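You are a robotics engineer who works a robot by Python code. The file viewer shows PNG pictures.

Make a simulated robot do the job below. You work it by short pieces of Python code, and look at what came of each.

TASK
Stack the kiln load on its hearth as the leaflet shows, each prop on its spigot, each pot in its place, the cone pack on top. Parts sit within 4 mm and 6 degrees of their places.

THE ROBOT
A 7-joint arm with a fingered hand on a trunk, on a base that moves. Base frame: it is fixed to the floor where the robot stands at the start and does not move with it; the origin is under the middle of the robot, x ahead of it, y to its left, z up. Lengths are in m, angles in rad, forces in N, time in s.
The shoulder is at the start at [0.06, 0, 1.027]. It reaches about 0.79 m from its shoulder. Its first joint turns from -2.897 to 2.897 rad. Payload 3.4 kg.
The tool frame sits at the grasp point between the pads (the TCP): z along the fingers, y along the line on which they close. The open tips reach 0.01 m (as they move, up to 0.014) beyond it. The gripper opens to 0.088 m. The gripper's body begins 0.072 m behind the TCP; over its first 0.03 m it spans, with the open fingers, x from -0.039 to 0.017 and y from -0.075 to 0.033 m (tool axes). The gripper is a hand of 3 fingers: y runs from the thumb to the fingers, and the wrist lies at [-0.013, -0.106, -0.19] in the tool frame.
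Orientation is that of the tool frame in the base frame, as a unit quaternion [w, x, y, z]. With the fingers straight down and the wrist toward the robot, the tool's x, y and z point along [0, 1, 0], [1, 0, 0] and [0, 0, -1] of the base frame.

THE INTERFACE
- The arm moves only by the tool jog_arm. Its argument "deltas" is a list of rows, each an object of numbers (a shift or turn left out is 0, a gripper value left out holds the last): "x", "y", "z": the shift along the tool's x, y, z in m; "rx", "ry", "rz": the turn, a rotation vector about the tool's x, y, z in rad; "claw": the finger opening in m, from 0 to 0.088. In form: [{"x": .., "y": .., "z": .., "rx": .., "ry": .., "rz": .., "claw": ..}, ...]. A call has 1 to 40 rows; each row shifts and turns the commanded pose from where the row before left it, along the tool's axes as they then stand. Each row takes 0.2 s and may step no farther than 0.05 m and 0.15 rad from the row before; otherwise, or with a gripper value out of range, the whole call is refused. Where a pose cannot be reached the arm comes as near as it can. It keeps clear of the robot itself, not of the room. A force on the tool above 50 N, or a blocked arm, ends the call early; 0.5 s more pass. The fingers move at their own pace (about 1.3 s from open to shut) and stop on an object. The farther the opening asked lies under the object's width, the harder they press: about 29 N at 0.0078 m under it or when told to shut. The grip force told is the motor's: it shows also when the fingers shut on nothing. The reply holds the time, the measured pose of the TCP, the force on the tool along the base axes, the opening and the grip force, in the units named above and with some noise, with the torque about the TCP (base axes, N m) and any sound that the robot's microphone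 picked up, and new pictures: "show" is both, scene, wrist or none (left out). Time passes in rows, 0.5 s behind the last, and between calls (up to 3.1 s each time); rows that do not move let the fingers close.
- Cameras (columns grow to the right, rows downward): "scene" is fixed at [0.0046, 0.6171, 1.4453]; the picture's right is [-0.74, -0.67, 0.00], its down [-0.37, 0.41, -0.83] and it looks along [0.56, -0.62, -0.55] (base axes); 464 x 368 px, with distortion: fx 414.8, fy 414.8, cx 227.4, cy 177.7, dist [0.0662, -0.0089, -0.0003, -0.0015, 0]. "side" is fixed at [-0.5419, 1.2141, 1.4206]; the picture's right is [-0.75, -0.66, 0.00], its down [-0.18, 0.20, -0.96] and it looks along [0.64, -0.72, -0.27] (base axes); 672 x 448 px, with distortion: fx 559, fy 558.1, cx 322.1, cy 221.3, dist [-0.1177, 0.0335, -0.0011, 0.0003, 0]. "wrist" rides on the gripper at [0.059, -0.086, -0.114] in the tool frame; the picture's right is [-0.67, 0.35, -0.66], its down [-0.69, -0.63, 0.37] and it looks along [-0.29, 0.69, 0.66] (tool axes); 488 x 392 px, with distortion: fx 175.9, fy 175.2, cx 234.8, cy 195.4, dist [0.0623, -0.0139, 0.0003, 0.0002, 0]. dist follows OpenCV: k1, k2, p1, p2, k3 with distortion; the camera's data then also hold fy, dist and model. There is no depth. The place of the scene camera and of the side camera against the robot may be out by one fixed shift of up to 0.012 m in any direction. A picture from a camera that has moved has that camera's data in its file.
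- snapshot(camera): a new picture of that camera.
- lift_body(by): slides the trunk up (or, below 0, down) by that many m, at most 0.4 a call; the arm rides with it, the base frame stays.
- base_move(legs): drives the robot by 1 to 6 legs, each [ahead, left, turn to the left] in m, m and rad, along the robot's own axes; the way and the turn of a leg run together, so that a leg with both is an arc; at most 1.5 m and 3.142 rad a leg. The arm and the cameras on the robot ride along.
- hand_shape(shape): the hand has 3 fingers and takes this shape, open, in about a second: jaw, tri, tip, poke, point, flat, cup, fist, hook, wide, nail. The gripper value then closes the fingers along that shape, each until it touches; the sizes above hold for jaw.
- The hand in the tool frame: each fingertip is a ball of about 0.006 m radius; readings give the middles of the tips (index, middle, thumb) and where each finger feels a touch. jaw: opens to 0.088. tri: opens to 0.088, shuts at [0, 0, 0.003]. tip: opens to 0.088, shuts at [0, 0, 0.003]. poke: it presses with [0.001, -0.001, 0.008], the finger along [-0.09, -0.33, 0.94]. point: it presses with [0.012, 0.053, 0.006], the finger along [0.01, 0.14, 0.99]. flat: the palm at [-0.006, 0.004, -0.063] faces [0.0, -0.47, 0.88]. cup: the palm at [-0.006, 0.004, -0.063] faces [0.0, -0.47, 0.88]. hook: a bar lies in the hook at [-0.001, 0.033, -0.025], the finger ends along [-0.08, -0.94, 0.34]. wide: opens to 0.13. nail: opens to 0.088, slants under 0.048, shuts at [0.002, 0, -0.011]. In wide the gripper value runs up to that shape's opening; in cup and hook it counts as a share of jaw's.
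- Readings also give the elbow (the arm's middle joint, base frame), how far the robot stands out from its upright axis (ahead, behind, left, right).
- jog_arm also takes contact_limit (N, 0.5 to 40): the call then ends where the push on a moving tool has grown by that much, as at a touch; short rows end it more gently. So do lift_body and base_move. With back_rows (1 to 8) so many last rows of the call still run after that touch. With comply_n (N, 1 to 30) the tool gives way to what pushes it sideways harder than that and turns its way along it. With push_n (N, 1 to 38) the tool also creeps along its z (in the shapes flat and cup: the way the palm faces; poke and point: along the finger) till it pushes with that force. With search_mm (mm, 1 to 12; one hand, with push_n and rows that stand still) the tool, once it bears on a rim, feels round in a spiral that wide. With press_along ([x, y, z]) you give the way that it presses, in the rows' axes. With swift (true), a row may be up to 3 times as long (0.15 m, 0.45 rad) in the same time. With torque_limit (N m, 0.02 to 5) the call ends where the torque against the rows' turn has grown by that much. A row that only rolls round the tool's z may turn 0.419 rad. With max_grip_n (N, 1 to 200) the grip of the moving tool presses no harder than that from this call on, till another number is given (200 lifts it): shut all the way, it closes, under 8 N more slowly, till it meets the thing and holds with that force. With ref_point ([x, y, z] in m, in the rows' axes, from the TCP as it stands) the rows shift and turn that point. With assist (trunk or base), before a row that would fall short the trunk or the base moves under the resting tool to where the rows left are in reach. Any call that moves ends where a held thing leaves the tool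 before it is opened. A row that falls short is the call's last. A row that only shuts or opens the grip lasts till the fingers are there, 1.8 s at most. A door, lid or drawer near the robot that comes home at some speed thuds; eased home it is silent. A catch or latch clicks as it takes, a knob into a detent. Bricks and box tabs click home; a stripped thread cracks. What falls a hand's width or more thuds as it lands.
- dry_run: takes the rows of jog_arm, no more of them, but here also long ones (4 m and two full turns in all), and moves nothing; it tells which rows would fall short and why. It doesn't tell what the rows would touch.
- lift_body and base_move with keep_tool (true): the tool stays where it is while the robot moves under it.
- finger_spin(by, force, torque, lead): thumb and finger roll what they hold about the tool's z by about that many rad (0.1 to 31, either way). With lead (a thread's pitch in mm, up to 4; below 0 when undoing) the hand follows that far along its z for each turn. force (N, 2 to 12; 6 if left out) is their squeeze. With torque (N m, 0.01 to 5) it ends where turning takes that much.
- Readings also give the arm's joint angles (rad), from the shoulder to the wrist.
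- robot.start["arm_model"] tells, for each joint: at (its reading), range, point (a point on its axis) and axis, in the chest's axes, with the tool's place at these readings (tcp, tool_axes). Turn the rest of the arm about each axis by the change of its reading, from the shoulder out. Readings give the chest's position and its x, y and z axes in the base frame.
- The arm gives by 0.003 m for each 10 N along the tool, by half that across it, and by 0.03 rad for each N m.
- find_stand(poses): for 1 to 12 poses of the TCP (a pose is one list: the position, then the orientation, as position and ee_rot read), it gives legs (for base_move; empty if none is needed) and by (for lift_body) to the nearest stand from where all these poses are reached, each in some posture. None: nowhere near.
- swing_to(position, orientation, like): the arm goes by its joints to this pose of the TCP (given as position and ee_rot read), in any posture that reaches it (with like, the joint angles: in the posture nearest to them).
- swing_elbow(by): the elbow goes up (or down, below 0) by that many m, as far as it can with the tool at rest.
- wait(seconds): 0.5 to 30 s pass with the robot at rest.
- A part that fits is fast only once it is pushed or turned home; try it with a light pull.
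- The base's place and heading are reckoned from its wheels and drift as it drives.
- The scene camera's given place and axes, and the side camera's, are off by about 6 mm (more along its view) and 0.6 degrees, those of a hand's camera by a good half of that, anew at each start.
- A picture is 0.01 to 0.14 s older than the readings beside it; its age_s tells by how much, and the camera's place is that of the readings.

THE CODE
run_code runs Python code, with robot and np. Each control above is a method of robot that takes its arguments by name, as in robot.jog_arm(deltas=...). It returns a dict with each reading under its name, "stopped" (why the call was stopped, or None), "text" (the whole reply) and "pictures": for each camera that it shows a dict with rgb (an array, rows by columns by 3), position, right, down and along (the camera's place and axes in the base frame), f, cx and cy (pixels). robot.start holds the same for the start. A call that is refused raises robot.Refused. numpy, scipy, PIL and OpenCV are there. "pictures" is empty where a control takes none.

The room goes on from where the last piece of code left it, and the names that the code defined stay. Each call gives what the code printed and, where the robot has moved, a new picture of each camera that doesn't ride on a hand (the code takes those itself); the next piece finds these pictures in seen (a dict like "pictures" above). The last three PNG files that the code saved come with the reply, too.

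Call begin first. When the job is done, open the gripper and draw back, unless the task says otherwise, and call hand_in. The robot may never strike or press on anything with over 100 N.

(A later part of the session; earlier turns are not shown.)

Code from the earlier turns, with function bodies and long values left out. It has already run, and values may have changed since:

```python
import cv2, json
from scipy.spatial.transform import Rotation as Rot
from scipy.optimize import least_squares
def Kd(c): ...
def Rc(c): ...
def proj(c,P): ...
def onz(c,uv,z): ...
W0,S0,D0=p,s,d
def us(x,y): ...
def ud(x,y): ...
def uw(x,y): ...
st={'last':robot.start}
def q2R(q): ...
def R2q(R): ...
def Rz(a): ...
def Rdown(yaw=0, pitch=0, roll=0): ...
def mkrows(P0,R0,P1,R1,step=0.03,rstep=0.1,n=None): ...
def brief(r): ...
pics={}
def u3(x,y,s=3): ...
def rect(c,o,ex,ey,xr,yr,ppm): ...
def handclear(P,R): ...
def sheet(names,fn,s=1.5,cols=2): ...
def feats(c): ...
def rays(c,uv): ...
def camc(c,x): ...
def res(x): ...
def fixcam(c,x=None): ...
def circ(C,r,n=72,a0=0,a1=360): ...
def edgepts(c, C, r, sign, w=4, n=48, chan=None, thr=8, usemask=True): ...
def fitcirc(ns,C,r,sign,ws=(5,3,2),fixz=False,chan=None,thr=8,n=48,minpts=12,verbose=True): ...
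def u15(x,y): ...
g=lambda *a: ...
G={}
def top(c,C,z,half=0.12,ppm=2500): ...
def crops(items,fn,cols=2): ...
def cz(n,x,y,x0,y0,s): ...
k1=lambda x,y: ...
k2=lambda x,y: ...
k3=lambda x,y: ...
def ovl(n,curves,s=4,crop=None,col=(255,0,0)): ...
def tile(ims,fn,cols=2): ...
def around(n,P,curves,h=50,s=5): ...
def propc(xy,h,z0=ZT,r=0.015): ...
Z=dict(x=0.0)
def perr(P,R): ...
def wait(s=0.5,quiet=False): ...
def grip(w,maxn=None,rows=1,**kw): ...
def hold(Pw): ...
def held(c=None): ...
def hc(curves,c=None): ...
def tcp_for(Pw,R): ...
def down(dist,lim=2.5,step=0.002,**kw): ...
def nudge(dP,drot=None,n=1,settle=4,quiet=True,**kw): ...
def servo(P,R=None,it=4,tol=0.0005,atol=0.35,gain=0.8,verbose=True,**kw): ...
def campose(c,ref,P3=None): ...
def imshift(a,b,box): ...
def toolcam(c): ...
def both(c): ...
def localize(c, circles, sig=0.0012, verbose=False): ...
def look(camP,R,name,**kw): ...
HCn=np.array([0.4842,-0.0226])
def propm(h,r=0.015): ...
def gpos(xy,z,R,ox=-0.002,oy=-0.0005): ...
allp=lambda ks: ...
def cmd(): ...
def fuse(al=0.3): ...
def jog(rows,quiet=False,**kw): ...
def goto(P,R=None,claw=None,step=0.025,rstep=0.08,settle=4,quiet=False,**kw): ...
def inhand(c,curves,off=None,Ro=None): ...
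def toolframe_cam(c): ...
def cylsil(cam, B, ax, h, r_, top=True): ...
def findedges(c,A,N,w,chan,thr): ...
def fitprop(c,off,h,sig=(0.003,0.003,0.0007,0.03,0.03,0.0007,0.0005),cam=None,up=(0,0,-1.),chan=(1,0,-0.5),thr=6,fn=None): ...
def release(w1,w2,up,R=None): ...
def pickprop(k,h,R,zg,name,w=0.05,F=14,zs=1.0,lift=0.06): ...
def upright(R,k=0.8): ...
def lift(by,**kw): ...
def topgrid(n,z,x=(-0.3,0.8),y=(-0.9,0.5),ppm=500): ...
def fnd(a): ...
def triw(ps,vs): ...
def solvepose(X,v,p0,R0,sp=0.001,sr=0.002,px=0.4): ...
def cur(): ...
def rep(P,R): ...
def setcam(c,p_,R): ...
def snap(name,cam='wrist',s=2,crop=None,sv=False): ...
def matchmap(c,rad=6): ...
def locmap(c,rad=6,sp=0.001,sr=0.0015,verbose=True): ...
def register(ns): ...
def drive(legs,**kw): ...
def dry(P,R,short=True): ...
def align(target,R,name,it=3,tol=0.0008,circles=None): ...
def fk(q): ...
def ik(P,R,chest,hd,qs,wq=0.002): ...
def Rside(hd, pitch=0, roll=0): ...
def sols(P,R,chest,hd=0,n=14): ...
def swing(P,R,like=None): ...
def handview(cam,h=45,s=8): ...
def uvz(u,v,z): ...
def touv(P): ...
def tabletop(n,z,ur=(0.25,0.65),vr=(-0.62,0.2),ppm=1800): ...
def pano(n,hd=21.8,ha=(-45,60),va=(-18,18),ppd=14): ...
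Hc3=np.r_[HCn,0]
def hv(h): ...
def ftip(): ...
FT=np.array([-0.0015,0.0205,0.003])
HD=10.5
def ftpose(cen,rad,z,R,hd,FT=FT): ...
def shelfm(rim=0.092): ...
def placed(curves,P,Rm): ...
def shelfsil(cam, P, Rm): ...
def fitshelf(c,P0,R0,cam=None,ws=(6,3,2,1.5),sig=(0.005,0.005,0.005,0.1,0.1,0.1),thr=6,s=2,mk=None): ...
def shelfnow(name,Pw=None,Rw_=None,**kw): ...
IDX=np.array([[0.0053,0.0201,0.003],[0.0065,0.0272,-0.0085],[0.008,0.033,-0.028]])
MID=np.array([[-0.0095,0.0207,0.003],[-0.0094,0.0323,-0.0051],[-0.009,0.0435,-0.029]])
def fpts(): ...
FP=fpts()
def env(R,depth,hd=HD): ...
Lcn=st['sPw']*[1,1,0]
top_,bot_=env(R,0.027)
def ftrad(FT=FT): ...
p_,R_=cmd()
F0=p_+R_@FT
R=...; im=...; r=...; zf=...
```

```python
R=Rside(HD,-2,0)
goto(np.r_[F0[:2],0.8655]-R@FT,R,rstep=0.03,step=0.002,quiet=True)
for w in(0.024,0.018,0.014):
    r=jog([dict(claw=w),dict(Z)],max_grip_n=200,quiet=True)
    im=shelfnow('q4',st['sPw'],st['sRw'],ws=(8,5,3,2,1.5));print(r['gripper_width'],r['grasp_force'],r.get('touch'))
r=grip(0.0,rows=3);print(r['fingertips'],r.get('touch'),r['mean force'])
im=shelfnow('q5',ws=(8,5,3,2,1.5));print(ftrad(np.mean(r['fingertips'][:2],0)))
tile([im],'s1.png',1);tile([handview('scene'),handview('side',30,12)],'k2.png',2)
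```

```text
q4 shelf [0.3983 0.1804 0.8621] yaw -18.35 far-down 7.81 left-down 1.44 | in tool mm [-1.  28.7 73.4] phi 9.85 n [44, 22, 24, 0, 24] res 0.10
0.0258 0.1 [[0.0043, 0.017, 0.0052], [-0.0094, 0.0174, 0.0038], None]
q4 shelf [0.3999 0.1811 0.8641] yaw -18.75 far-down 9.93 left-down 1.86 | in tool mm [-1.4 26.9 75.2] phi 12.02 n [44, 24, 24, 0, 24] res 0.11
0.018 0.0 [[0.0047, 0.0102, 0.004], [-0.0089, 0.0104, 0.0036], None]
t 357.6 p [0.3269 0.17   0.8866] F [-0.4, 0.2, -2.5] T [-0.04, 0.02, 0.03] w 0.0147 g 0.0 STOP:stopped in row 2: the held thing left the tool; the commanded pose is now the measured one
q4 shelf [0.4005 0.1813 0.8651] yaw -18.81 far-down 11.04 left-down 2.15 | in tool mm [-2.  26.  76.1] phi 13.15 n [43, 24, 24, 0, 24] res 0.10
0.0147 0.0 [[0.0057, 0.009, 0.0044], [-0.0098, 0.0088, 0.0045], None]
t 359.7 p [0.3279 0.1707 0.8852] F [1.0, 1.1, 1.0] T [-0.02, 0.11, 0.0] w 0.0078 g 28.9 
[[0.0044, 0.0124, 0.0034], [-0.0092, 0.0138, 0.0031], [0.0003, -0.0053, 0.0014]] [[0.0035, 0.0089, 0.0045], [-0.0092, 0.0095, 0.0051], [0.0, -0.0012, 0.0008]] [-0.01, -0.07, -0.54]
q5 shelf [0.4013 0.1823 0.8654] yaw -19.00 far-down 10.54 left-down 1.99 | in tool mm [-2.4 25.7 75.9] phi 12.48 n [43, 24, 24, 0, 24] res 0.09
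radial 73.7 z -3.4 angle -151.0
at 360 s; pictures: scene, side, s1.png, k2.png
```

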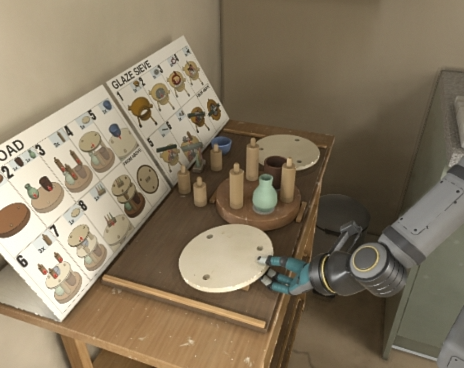

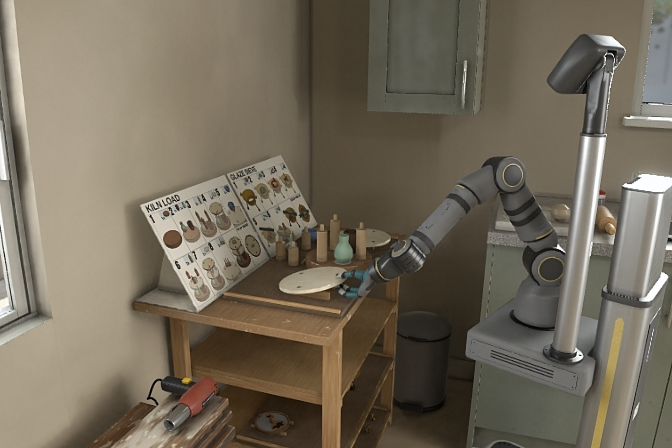

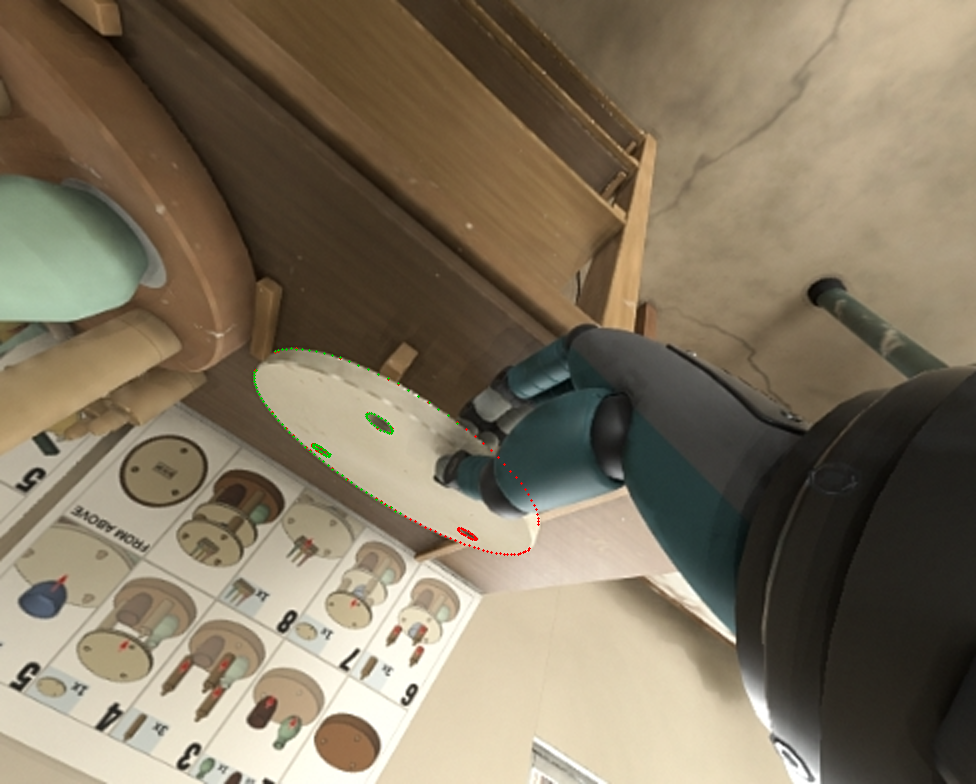

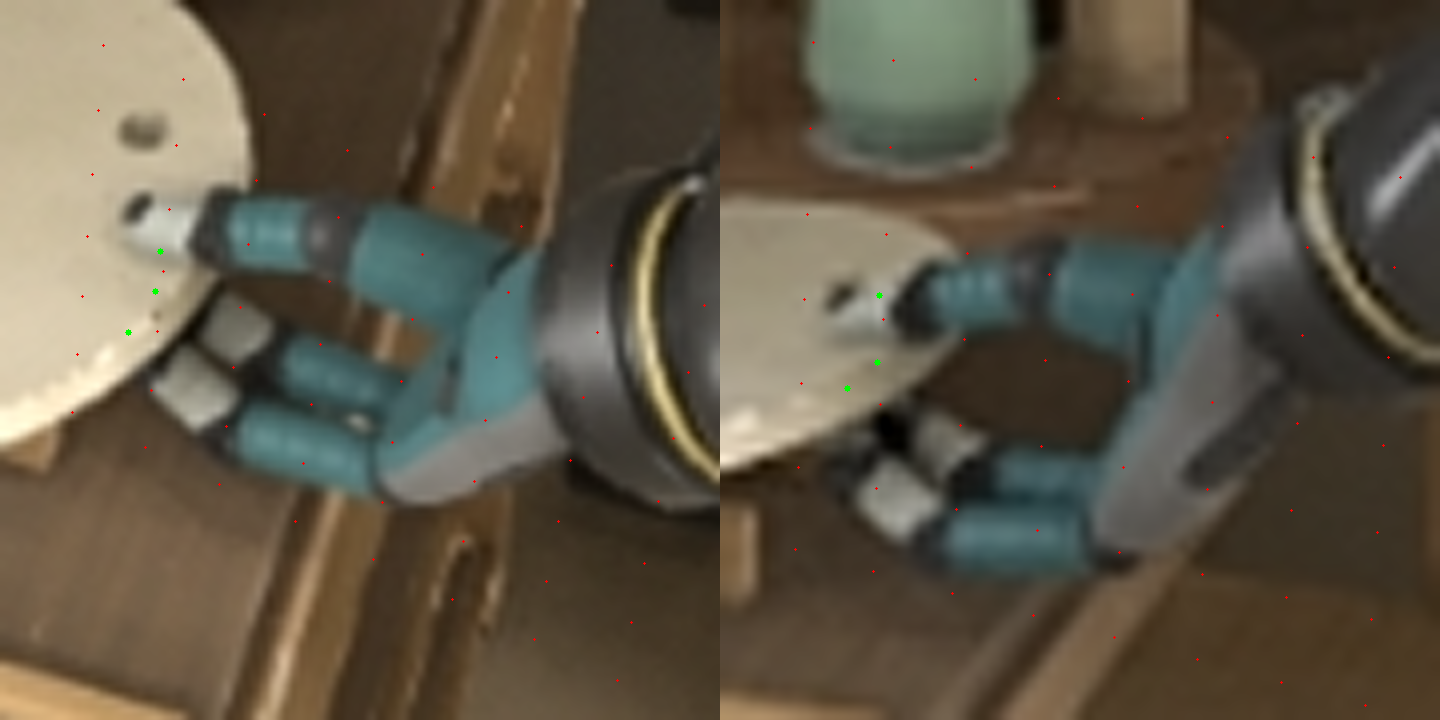

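```python
def mymask(w):
    m=np.full((392,488),255,np.uint8)
    poly=np.array([(213,236),(216,223),(228,221),(229,203),(240,186),(252,178),(290,157),(340,167),(405,200),(430,183),(488,178),(488,392),(385,392),(362,315),(310,256),(262,262),(240,256),(222,246)])
    cv2.fillPoly(m,[poly],0);return cv2.erode(m,np.ones((3,3),np.uint8))
mk2=mymask(0)
st['C']=cur();P0,_=cmd()
for i,(pt,dz) in enumerate([(-5,0.001),(-8,0.002),(-11,0.003),(-14,0.004)]):
    R=Rside(HD,pt,0);goto(P0+[0,0,dz],R,rstep=0.015,step=0.002,quiet=True);r=st['last']
    print(pt,r['mean force'],r['wrist_torque'],r['gripper_width'],r['grasp_force'],r.get('touch'))
    im=shelfnow('q6',ws=(8,5,3,2,1.5),mk=mk2);print(ftrad(np.mean(r['fingertips'][:2],0)))
tile([im],'s1.png',1);tile([handview('scene'),handview('side',30,12)],'k2.png',2)
```

```text
-5 [-0.03, -0.04, -0.01] [-0.1, 0.17, -0.02] 0.0075 28.9 [[0.0043, 0.0089, 0.0044], [-0.0092, 0.0093, 0.0063], [0.0003, -0.0023, 0.0014]]
q6 shelf [0.4    0.1836 0.8644] yaw -19.01 far-down 10.78 left-down 1.21 | in tool mm [-1.5 28.8 74. ] phi 15.46 n [72, 23, 24, 24, 24] res 0.12
radial 72.4 z -3.7 angle -151.2
-8 [0.74, -0.08, 0.24] [-0.08, 0.25, 0.02] 0.0074 28.7 [[0.0042, 0.0087, 0.0046], [-0.0094, 0.0105, 0.0067], [0.001, -0.0028, 0.0005]]
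q6 shelf [0.3985 0.1821 0.866 ] yaw -18.88 far-down 10.70 left-down -0.34 | in tool mm [-2.2 32.2 72.5] phi 18.52 n [68, 24, 24, 24, 24] res 0.10
radial 71.7 z -3.9 angle -151.1
-11 [0.23, -0.16, -4.45] [-0.05, 0.39, 0.0] 0.0071 28.9 [[0.0049, 0.009, 0.0043], [-0.0085, 0.009, 0.0085], [0.0015, -0.003, 0.0008]]
q6 shelf [0.3986 0.1834 0.867 ] yaw -19.86 far-down 12.05 left-down -1.83 | in tool mm [-1.3 36.5 70.4] phi 22.62 n [70, 26, 13, 24, 24] res 0.11
radial 71.3 z -4.0 angle -150.8
-14 [-0.04, -0.23, -5.03] [-0.1, 0.36, -0.01] 0.0071 29.2 [[0.0045, 0.01, 0.0037], [-0.009, 0.0101, 0.0085], [0.0006, -0.0044, -0.0002]]
q6 shelf [0.4016 0.1808 0.8709] yaw -19.37 far-down 9.14 left-down -2.10 | in tool mm [-1.  37.3 70.3] phi 23.12 n [45, 25, 10, 20, 24] res 0.14
radial 70.8 z -3.9 angle -151.1
at 367 s; pictures: scene, side, s1.png, k2.png
```

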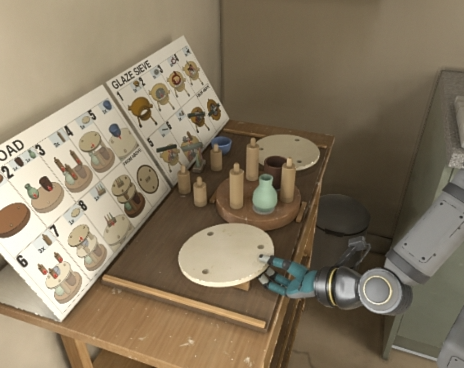

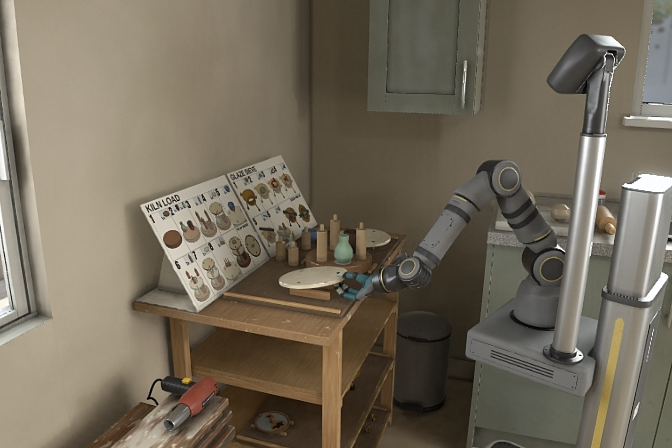

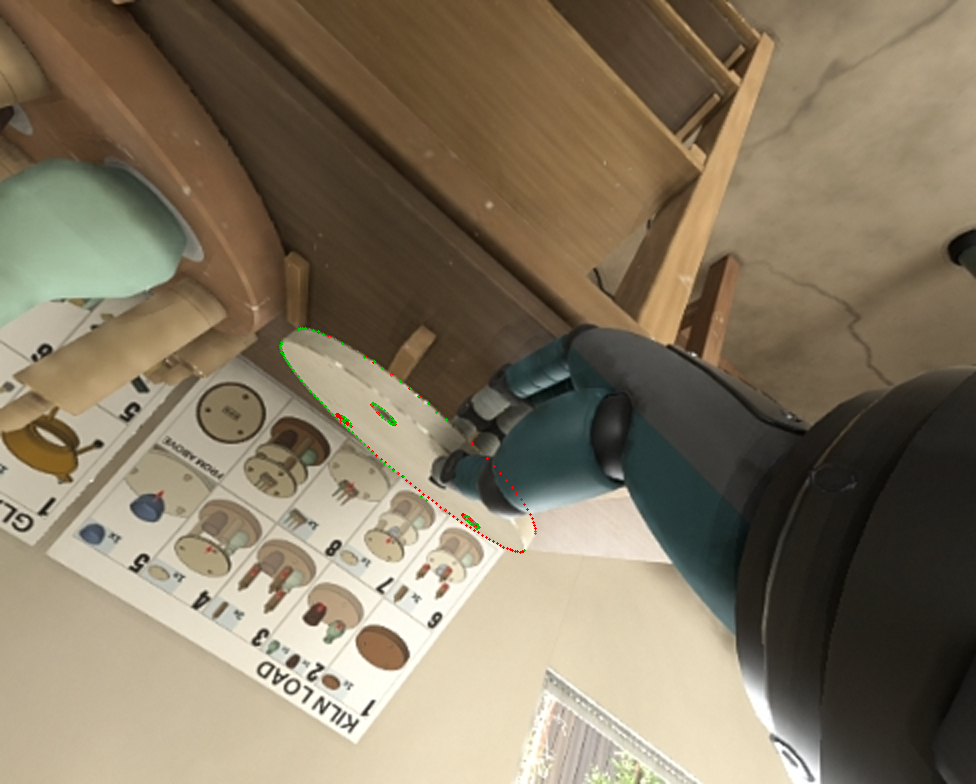

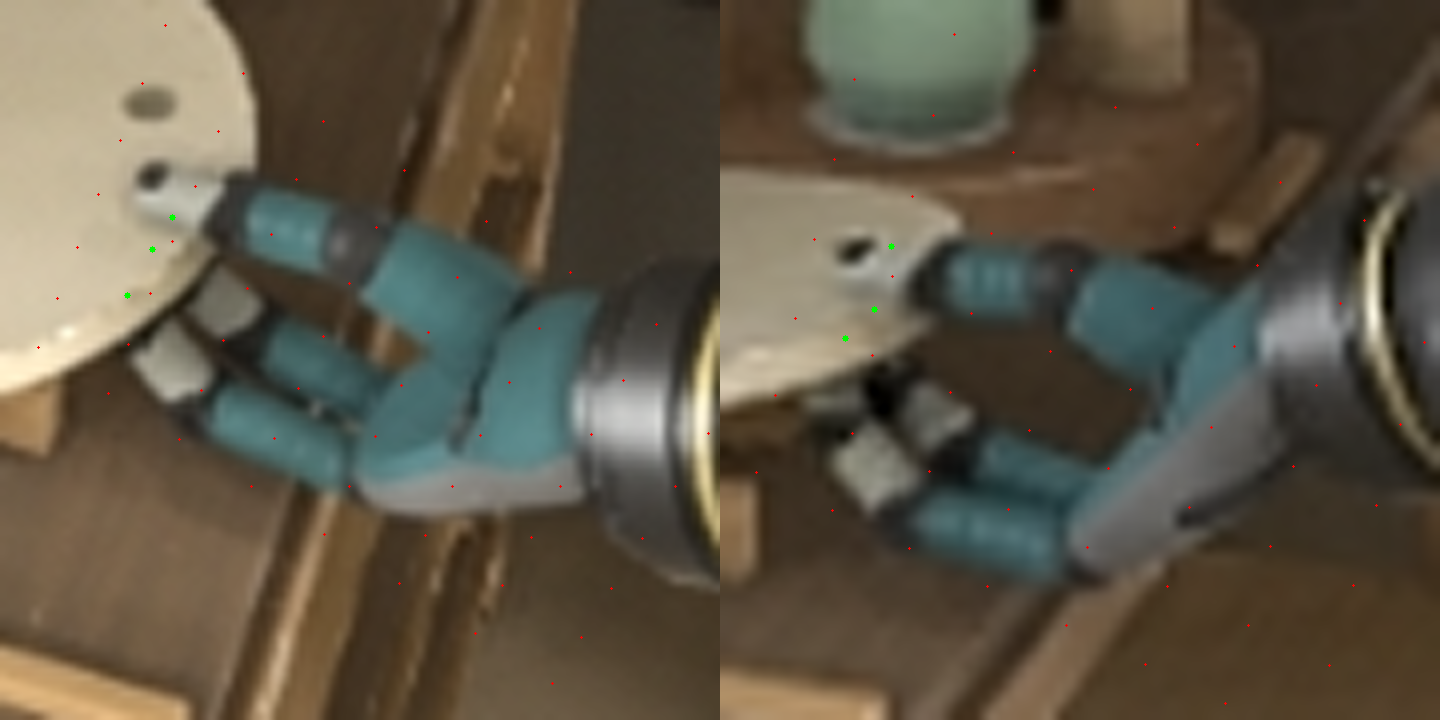

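```python
goto(P0+[0,0,0.004],Rside(HD,-19,0),rstep=0.015,step=0.002,quiet=True)
for i in range(5):
    r=wait(4,True);print(r['t'],r['mean force'],r['wrist_torque'],r['gripper_width'],r['grasp_force'],r['fingertips'])
    im=shelfnow('q7',ws=(3,2,1.5),mk=mk2,s=3)
tile([im[450:950,350:900]],'s1.png',1);tile([handview('scene'),handview('side',30,12)],'k2.png',2)
```

```text
372.6 [0.14, 0.1, -5.02] [-0.09, 0.41, -0.02] 0.0071 28.5 [[0.0039, 0.0117, 0.0026], [-0.0106, 0.0123, 0.0025], [0.0004, -0.006, 0.0026]]
q7 shelf [0.4029 0.1796 0.8765] yaw -20.39 far-down 4.96 left-down -2.58 | in tool mm [-0.6 37.9 69.7] phi 23.63 n [51, 25, 10, 15, 24] res 0.14
376.6 [-0.1, -0.01, -5.05] [-0.08, 0.42, -0.01] 0.007 29.3 [[0.0039, 0.0117, 0.0026], [-0.0106, 0.0123, 0.0025], [0.0004, -0.006, 0.0026]]
q7 shelf [0.4031 0.1796 0.8765] yaw -20.45 far-down 4.95 left-down -2.59 | in tool mm [-0.6 37.9 69.9] phi 23.62 n [49, 25, 8, 15, 24] res 0.13
380.6 [-0.13, 0.15, -5.24] [-0.08, 0.39, -0.01] 0.007 29.1 [[0.0039, 0.0117, 0.0026], [-0.0106, 0.0123, 0.0025], [0.0004, -0.006, 0.0026]]
q7 shelf [0.4031 0.1795 0.8765] yaw -20.47 far-down 4.96 left-down -2.59 | in tool mm [-0.6 37.9 69.8] phi 23.63 n [48, 25, 10, 15, 24] res 0.14
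384.6 [0.05, 0.02, -5.19] [-0.06, 0.39, 0.03] 0.0071 29.1 [[0.0039, 0.0117, 0.0026], [-0.0106, 0.0123, 0.0025], [-0.0009, -0.0064, 0.0019]]
q7 shelf [0.4029 0.1789 0.8768] yaw -20.83 far-down 4.75 left-down -2.07 | in tool mm [ 0.1 37.6 69.6] phi 23.41 n [52, 24, 15, 24, 24] res 0.16
388.6 [0.09, -0.14, -5.15] [-0.1, 0.43, 0.0] 0.0069 29.2 [[0.0039, 0.0117, 0.0026], [-0.0113, 0.013, 0.0027], [-0.0005, -0.0062, 0.002]]
q7 shelf [0.4033 0.1799 0.8767] yaw -20.42 far-down 4.72 left-down -2.49 | in tool mm [-0.9 37.8 70.1] phi 23.38 n [51, 25, 10, 24, 24] res 0.13
at 389 s; pictures: scene, side, s1.png, k2.png
```

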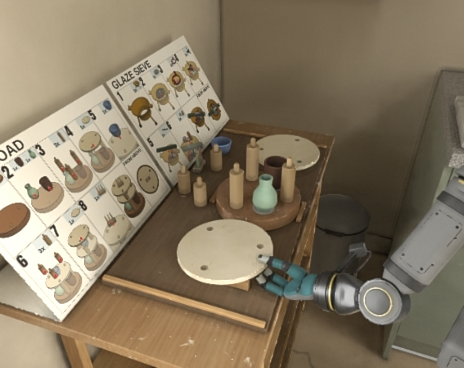

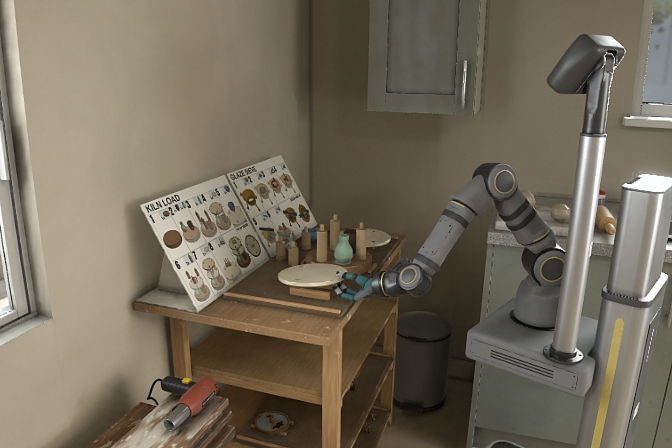

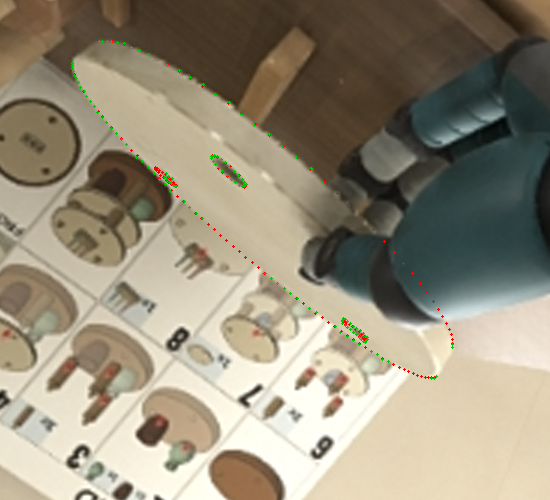

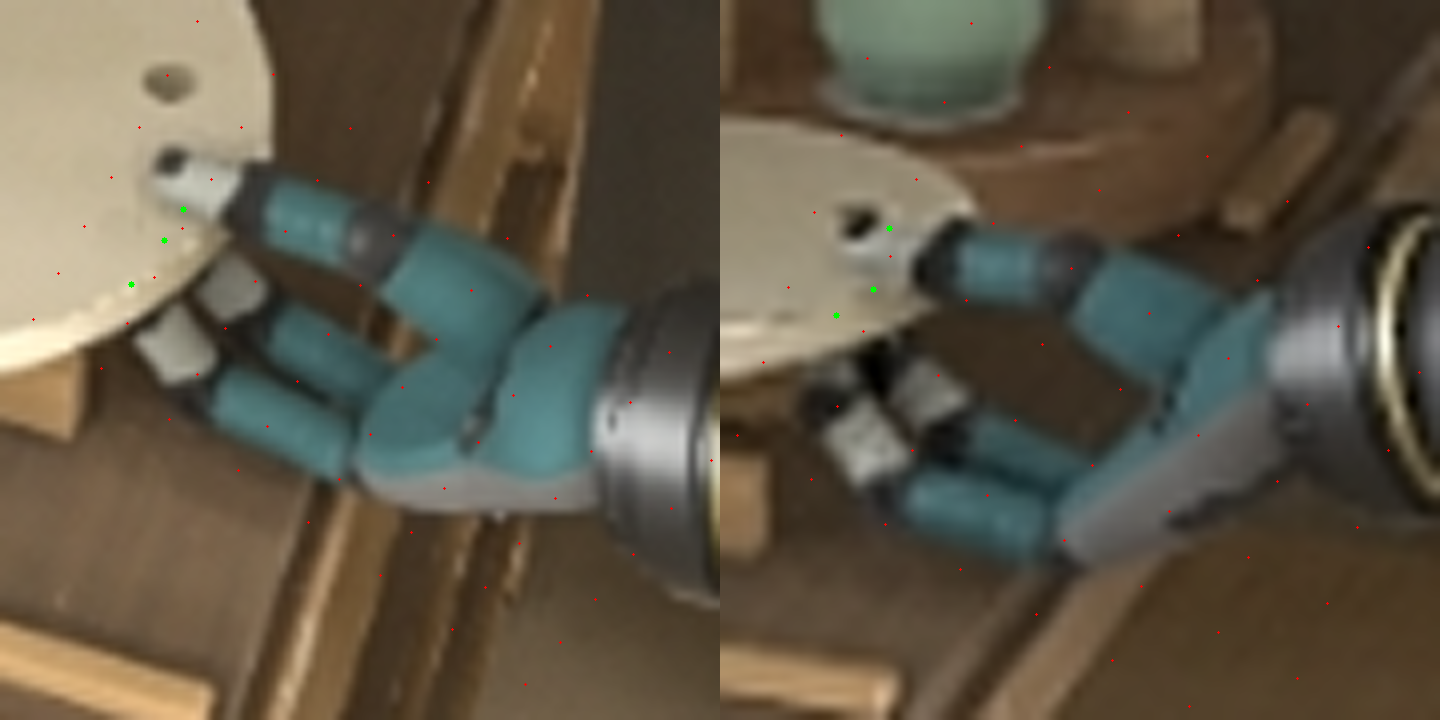

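```python
ZH=0.8628;ZT=0.8328
ZS=0.8622
rs=['w0','c0','c1','c2','c3','c4','c5','c6','n2','n3','m0','o1','o4','o5','k6']
for n in rs:
    if 'R0' not in pics[n]:
        if 'p0' in pics[n]: pics[n]['position']=pics[n]['p0'].copy()
        locmap(pics[n],verbose=False)
for k in('R1','R2','R3'): G[k]=fitcirc(rs,[*G[k][:2],ZS],0.0068,1,ws=(2,1.5),n=24,minpts=14,fixz=True,verbose=False)
Rcn=np.r_[np.mean([G['R'+i][:2] for i in '123'],0),0];print(Rcn,[np.linalg.norm(G['R'+i][:2]-Rcn[:2]) for i in '123'],[np.degrees(np.arctan2(*(G['R'+i][:2]-Rcn[:2])[::-1])) for i in '123'])
SC=dict(S0);SC['p0']=np.array(S0['position']);SC['R0']=Rc(S0)
obs=[([0.4422,0.0108,0.863],us(1054,750)),([0.4767,-0.0761,0.863],us(1097,661)),([0.4559,0.1579,ZS],us(856,872)),([0.3402,0.1338,ZS],us(1063,953)),([0.3774,0.2459,ZS],us(848,1047)),(G['R1'][:3],us(1044,516)),(G['R2'][:3],us(1188,480)),(G['R3'][:3],us(1196,567))]
p_,R_,y=solvepose(np.array([a for a,_ in obs]),rays(SC,[b for _,b in obs]),SC['p0'],SC['R0'],0.008,0.01,0.3);setcam(SC,p_,R_);print(y)
circs=[([0.4422,0.0108,0.863],0.0251,-1,[0,.3,.7],36),([0.4767,-0.0761,0.863],0.0251,-1,[0,.3,.7],36)]+[([*G[k][:2],ZS],0.0069,1,None,12) for k in('L1','L2','L3','R1','R2','R3')]
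sift2=cv2.SIFT_create(contrastThreshold=0.01)
k_,d_=sift2.detectAndCompute(cv2.resize(cv2.cvtColor(S0['rgb'],cv2.COLOR_RGB2GRAY),None,fx=2,fy=2,interpolation=cv2.INTER_CUBIC),None)
SC['fe']=((np.array([q.pt for q in k_])+.25)/2-.5,d_)
for it in range(3):
    X,uv=matchmap(SC,3 if it==0 else 1.5)
    E=[(np.array(C),r_,edgepts(SC,C,r_,sg,1.5,n,ch,5)) for C,r_,sg,ch,n in circs]
    for C,r_,sg in(([0.3912,0.1792,ZS-0.0005],0.092,-1),([*Rcn[:2],ZS-0.0005],0.092,-1)):
        e=edgepts(SC,C,r_,sg,1.5,90,None,8);w=np.array([onz(SC,u,C[2]) for u in e]);E.append((np.array(C),r_,e[((w-C)[:,:2]@(SC['position']-C)[:2])<0]))
    E=[(C,r_,rays(SC,e)) for C,r_,e in E if len(e)]
    def f(y):
        p_=SC['p0']+y[:3];R_=Rot.from_rotvec(y[3:]).as_matrix()@SC['R0'];cc=dict(SC);setcam(cc,p_,R_)
        rr=[(proj(cc,X)-uv).ravel()/0.4]
        for C,r_,v in E:
            v=v@R_.T;rr.append((np.linalg.norm((p_+v*((C[2]-p_[2])/v[:,2])[:,None])[:,:2]-C[:2],axis=1)-r_)/0.0006)
        rr=np.concatenate(rr);return np.r_[np.sign(rr)*np.sqrt(np.log1p(rr**2)),y[:3]/0.008,y[3:]/0.01]
    o=least_squares(f,y,x_scale=0.001);y=o.x;setcam(SC,SC['p0']+y[:3],Rot.from_rotvec(y[3:]).as_matrix()@SC['R0'])
    print(len(X),y,np.median(np.abs(o.fun)))
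def scene(name):
    c=snap(name,'scene');setcam(c,SC['position'],Rc(SC));return c
nomask=np.full((392,488),255,np.uint8);nomask[360:]=0;nomask[:,456:]=0
def shelfscene(Pw,Rw_,name='sc',ws=(3,2,1.5),s=6,h=62):
    c=scene(name);P,Rm,im,txt=fitshelf(c,Pw,Rw_,cam=c,ws=ws,mk=nomask,s=s,sig=(0.003,0.003,0.0015,0.03,0.03,0.05))
    print('  scene: shelf',P,'yaw %.2f'%np.degrees(np.arctan2(Rm[1,0],Rm[0,0])),'normal deg',np.degrees(Rm[:2,2]).round(2),'(wrist',np.degrees(Rw_[:2,2]).round(2),')',txt)
    u=proj(c,P)[0].round().astype(int);return P,Rm,im[(u[1]-h)*s:(u[1]+h)*s,(u[0]-h)*s:(u[0]+h)*s]
def shelf_to(Pw,yaw,**kw):
    R=Rz(yaw)@st['sR'].T;return goto(np.array(Pw)-R@st['sP'],R,**kw)
im=shelfnow('q7',ws=(3,2,1.5),mk=mk2,s=3);_,_,ims=shelfscene(st['sPw'],st['sRw'])
shelf_to([0.398,0.179,0.895],-20.5,step=0.004,rstep=0.015)
im=shelfnow('q8',ws=(3,2,1.5),mk=mk2,s=3);_,_,ims2=shelfscene(st['sPw'],st['sRw'])
tile([ims,ims2],'k2.png',2)
```

```text
[ 0.5554 -0.2339  0.    ] [np.float64(0.06804200118718833), np.float64(0.0682096264891007), np.float64(0.06794496774358938)] [np.float64(36.81164665505007), np.float64(-83.3640527673125), np.float64(156.60127337386677)]
[ 0.0002 -0.0019 -0.0025  0.0063  0.003   0.0015]
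301 [-0.0022 -0.0042 -0.0012  0.011  -0.0007  0.0014] 0.4707598095074811
292 [-0.0021 -0.0042 -0.0012  0.011  -0.0006  0.0013] 0.4682076384738337
292 [-0.0021 -0.0042 -0.0012  0.011  -0.0006  0.0013] 0.46810410255829793
q7 shelf [0.4032 0.1799 0.8767] yaw -20.44 far-down 4.72 left-down -2.50 | in tool mm [-0.9 37.8 70.1] phi 23.38 n [52, 25, 10, 24, 24] res 0.13
  scene: shelf [0.4035 0.182  0.8768] yaw -20.76 normal deg [ 5.39 -1.55] (wrist [ 5.09 -1.62] ) n [65, 48, 24, 24, 24] res 0.13
t 390.7 p [0.3239 0.1706 0.9033] F [-0.8, 0.5, -5.8] T [-0.07, 0.36, 0.01] w 0.0069 g 29.3 
   err mm [-0.8 -0.4 -1.4] deg [-0.1   0.62  0.07]
q8 shelf [0.4002 0.1812 0.8976] yaw -20.41 far-down -0.67 left-down -0.03 | in tool mm [-1.1 37.7 70.1] phi 23.33 n [40, 22, 16, 24, 24] res 0.15
  scene: shelf [0.4001 0.1818 0.8979] yaw -20.73 normal deg [-0.2  -0.13] (wrist [-0.65 -0.16] ) n [65, 51, 24, 24, 24] res 0.11
at 391 s; pictures: scene, side, k2.png
```

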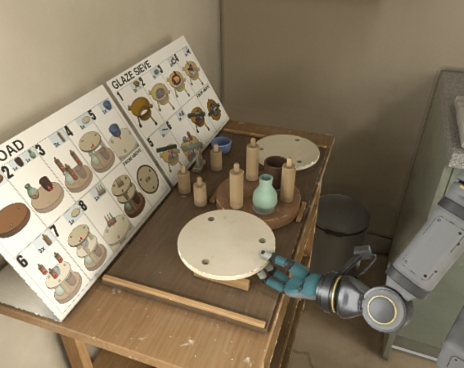

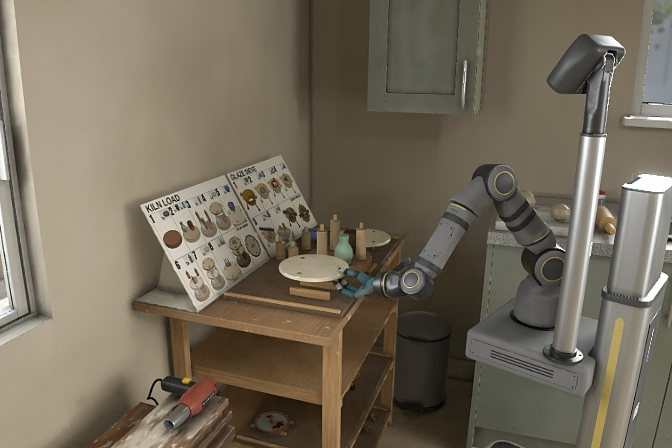

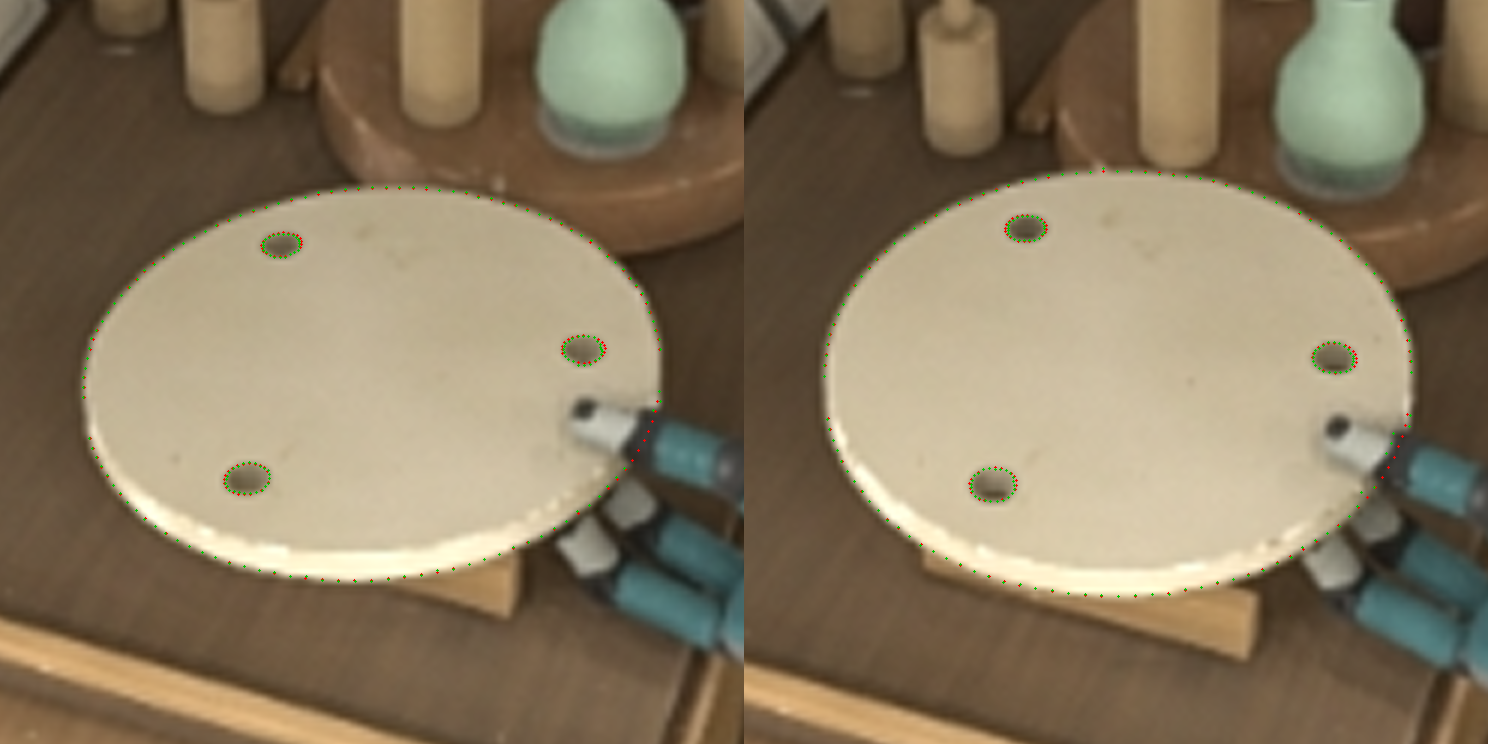

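```python
def fingers(tipy):
    a=(0.0205-tipy)/0.077;M_=np.array([0,0.030,-0.072]);Rx=Rot.from_rotvec([a,0,0]).as_matrix()
    P=[M_+Rx@(p_-M_) for p_ in FP[:,:3]];r_=list(FP[:,3])
    for F in(IDX,MID):
        e=M_+Rx@(F[2]-M_)
        for t in np.linspace(0,1,12): P.append(e*(1-t)+(M_+[F[2][0],0,0])*t);r_.append(0.008)
    return np.array(P),np.array(r_)
print(fingers(0.012)[0][0])
vprof=np.array([(0,0.017),(0.025,0.029),(0.04,0.026),(0.055,0.016),(0.063,0.0128),(0.072,0.0132),(0.078,0.0148)])
def clearance(Pw,Rw_,tipy=0.012):
    R=Rw_@st['sR'].T;P=np.array(Pw)-R@st['sP'];X,r_=fingers(tipy);W=P+X@R.T
    dN=np.hypot(*(W[:,:2]-[0.4214,-0.0484]).T)-0.015-r_
    zs=np.linspace(0,0.078,40);pr=np.c_[np.interp(zs,*vprof.T),zs+ZH];q=np.c_[np.hypot(*(W[:,:2]-[0.441,0.0092]).T),W[:,2]]
    dV=np.linalg.norm(q[:,None]-pr[None],axis=2).min(1)-r_
    return np.round([dN.min()*1000,dV.min()*1000,(W[:,2]-r_).min()*1000],1)
ZP=ZH+0.0902
for dz in(0.02,0.01,0): print(dz,clearance([*HCn,ZP+dz],Rz(-38.2)),clearance([*HCn,ZP+dz],Rz(-38.2),0.018))
Rt=Rz(-38.2)@st['sR'].T;HD2=np.degrees(np.arctan2(Rt[1,2],Rt[0,2]));print(HD2)
pre=Hc3-0.06*hv(HD2)+[0,0,0.997]
for Pw in(pre,Hc3+[0,0,ZP]): dry(Pw-Rt@st['sP'],Rt)
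shelf_to([0.39,0.179,0.91],-21,step=0.004,rstep=0.015,quiet=True)
shelf_to([0.38,0.179,0.997],-25,step=0.007,rstep=0.015)
im=shelfnow('q9',ws=(3,2,1.5),mk=mk2,s=3);_,_,ims=shelfscene(st['sPw'],st['sRw'])
shelf_to(pre,-38.2,step=0.008,rstep=0.015)
im=shelfnow('q10',ws=(3,2,1.5),mk=mk2,s=3);_,_,ims2=shelfscene(st['sPw'],st['sRw'])
print(st['last']['joint angles'])
tile([im],'s1.png',1)
```

```text
[0.0053 0.0119 0.0015]
0.02 [ 10.1  15.9 915.5] [  8.5  12.  915.5]
0.01 [ 10.1  11.7 905.5] [  8.5   9.3 905.5]
0 [ 10.1  10.9 895.5] [  8.5   8.  895.5]
-6.783954579185599
every row is in reach
every row is in reach
t 396.1 p [0.3033 0.1751 1.005 ] F [0.4, -0.3, -6.0] T [-0.06, 0.41, 0.0] w 0.0072 g 28.8 
   err mm [ 0.9  1.3 -1.1] deg [-0.16 -0.12 -0.19]
q9 shelf [0.379  0.1815 1.0008] yaw -24.43 far-down 0.04 left-down -0.44 | in tool mm [-1.7 38.2 70.5] phi 23.41 n [53, 23, 7, 24, 24] res 0.15
  scene: shelf [0.3796 0.1817 0.9992] yaw -25.17 normal deg [ 0.57 -0.33] (wrist [ 0.09 -0.43] ) n [65, 47, 24, 24, 24] res 0.09
t 401.6 p [0.3491 0.0009 1.0058] F [0.0, 0.9, -4.7] T [0.04, 0.4, -0.01] w 0.0072 g 29.4 
   err mm [ 0.1 -0.5 -1.7] deg [0.16 0.12 0.12]
q10 shelf [ 0.4217 -0.0147  1.003 ] yaw -40.13 far-down -1.49 left-down 0.97 | in tool mm [-0.7 33.6 68.1] phi 22.05 n [38, 13, 3, 6, 19] res 0.21
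  scene: shelf [ 0.4257 -0.005   1.0011] yaw -33.41 normal deg [-1.79  1.9 ] (wrist [-1.36  1.15] ) n [64, 48, 24, 24, 24] res 0.09
[-0.52, 0.038, 0.255, 2.231, 1.316, -0.939, 2.224]
at 402 s; pictures: scene, side, s1.png
```

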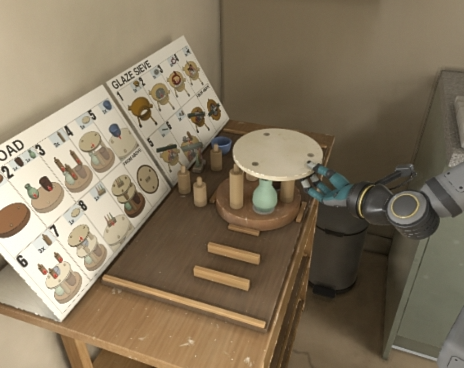

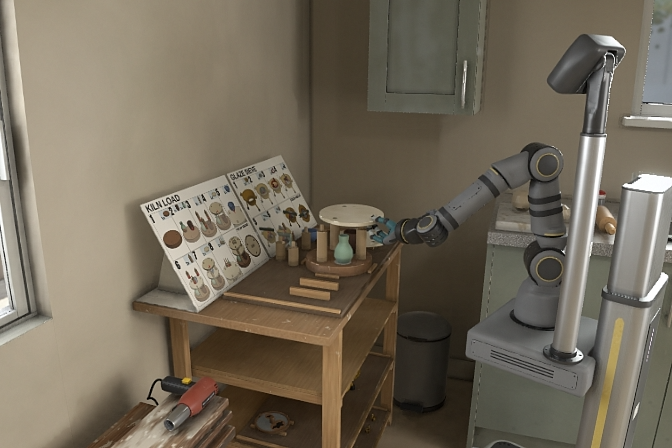

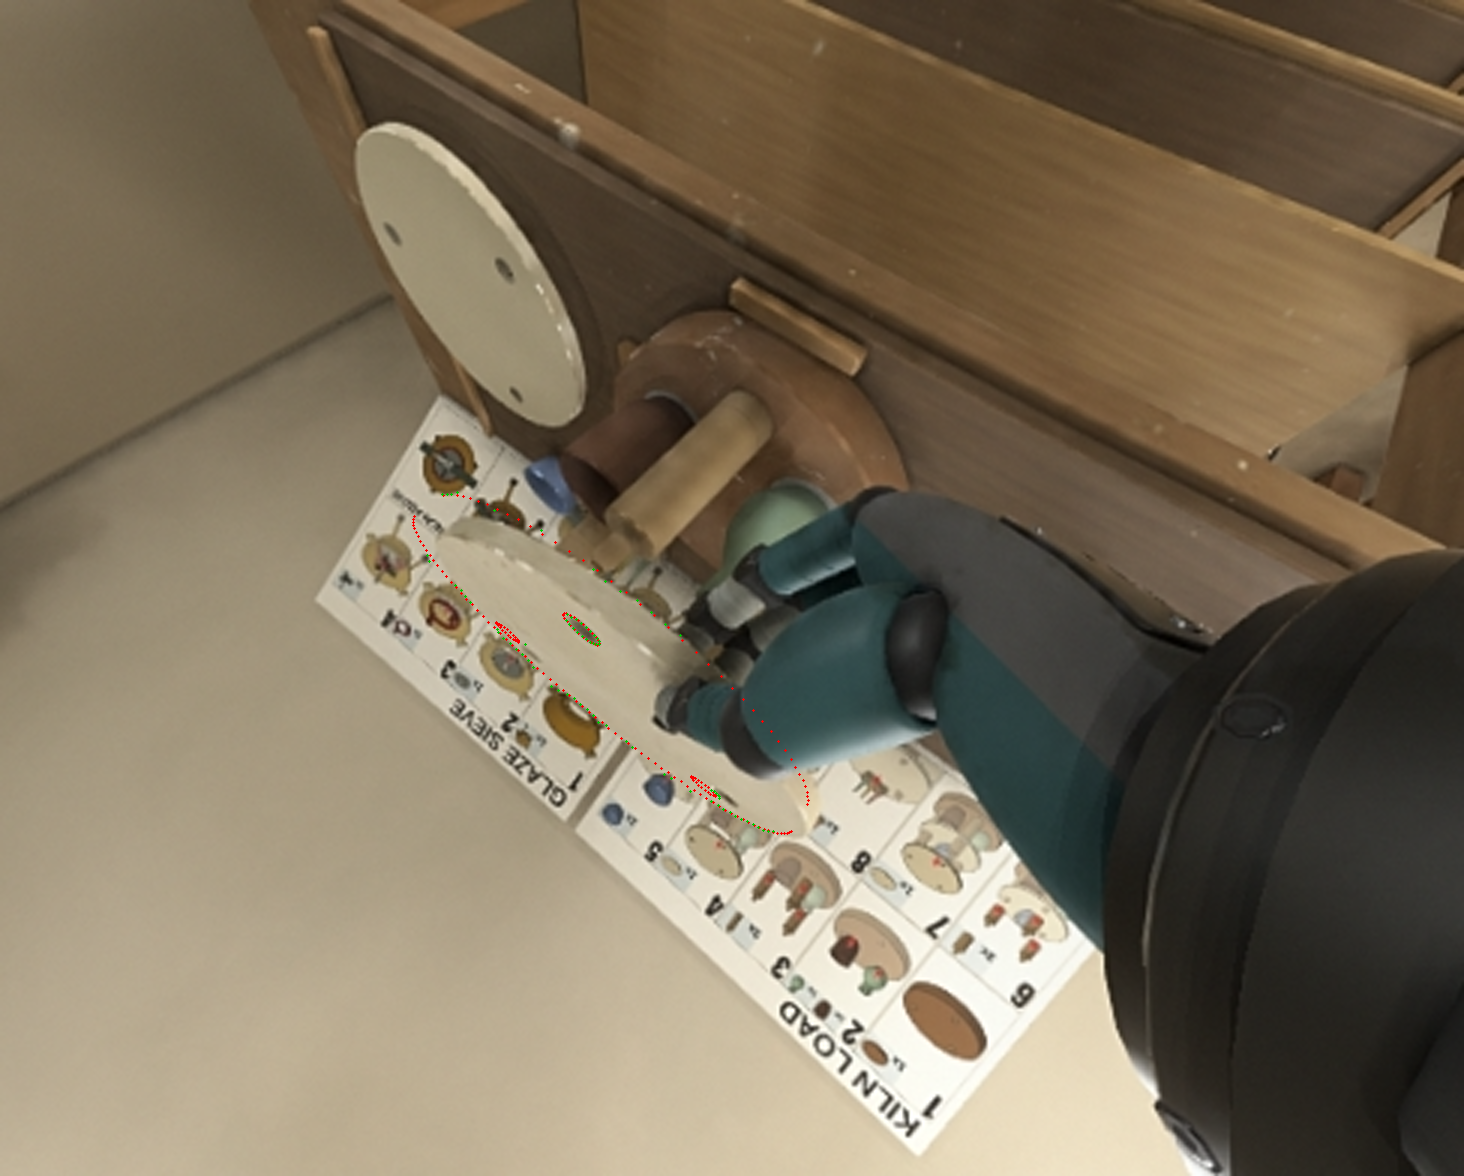

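```python
def shelfboth(name,Pw=None,Rw_=None,ws=(6,4,2,1.5)):
    if Pw is None:
        p_,R_=cur();Pw,Rw_=p_+R_@st['sP'],R_@st['sR']
    Ps,Rs,ims=shelfscene(Pw,Rw_,ws=ws)
    im=shelfnow(name,Ps,Rs,ws=(2,1.5,1.5),mk=mk2,s=3,sig=(0.002,0.002,0.002,0.02,0.02,0.02))
    st['Ps'],st['Rs']=Ps,Rs
    return ims,im
for i in range(2):
    r=wait(1.5,True);print(r['mean force'],r['wrist_torque'],r['gripper_width'],r['grasp_force'],r['fingertips'],r.get('touch'))
    ims,im=shelfboth('q11',[0.4257,-0.005,1.0011],Rz(-33.4));print(ftrad(np.mean(r['fingertips'][:2],0)))
tile([im[450:950,350:900]],'s1.png',1);tile([ims,cv2.resize(handview('scene'),ims.shape[:2])],'k2.png',2)
```

```text
[-0.4, 0.14, -5.21] [0.0, 0.41, -0.01] 0.0073 29.3 [[0.0054, 0.0127, 0.003], [-0.0111, 0.0134, 0.003], [-0.0004, -0.0053, 0.0006]] [[0.005, 0.011, 0.004], [-0.0125, 0.0101, 0.0081], [0.0004, -0.003, -0.0021]]
  scene: shelf [ 0.4257 -0.0041  1.0009] yaw -32.22 normal deg [-1.79  0.33] (wrist [ 0. -0.] ) n [65, 49, 24, 24, 24] res 0.09
q11 shelf [ 0.4271 -0.0046  1.0014] yaw -31.73 far-down -1.91 left-down -0.10 | in tool mm [-11.5  36.1  71.2] phi 21.65 n [42, 20, 23, 24, 22] res 0.18
radial 72.5 z -3.3 angle -149.4
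[0.22, -0.3, -5.16] [0.03, 0.39, -0.01] 0.0072 29.3 [[0.0073, 0.0112, 0.0035], [-0.0111, 0.0134, 0.003], [0.0002, -0.0047, 0.0033]] [[0.0069, 0.0102, 0.0037], [-0.0131, 0.0112, 0.0077], [0.0004, -0.0026, -0.0019]]
  scene: shelf [ 0.4253 -0.0051  1.0014] yaw -32.55 normal deg [-1.77  1.89] (wrist [ 0. -0.] ) n [64, 49, 24, 24, 24] res 0.10
q11 shelf [ 0.4253 -0.0061  1.002 ] yaw -32.24 far-down -2.14 left-down 1.60 | in tool mm [-9.7 35.1 70. ] phi 21.40 n [44, 17, 16, 24, 24] res 0.17
radial 70.9 z -3.0 angle -149.5
at 405 s; pictures: scene, side, s1.png, k2.png
```

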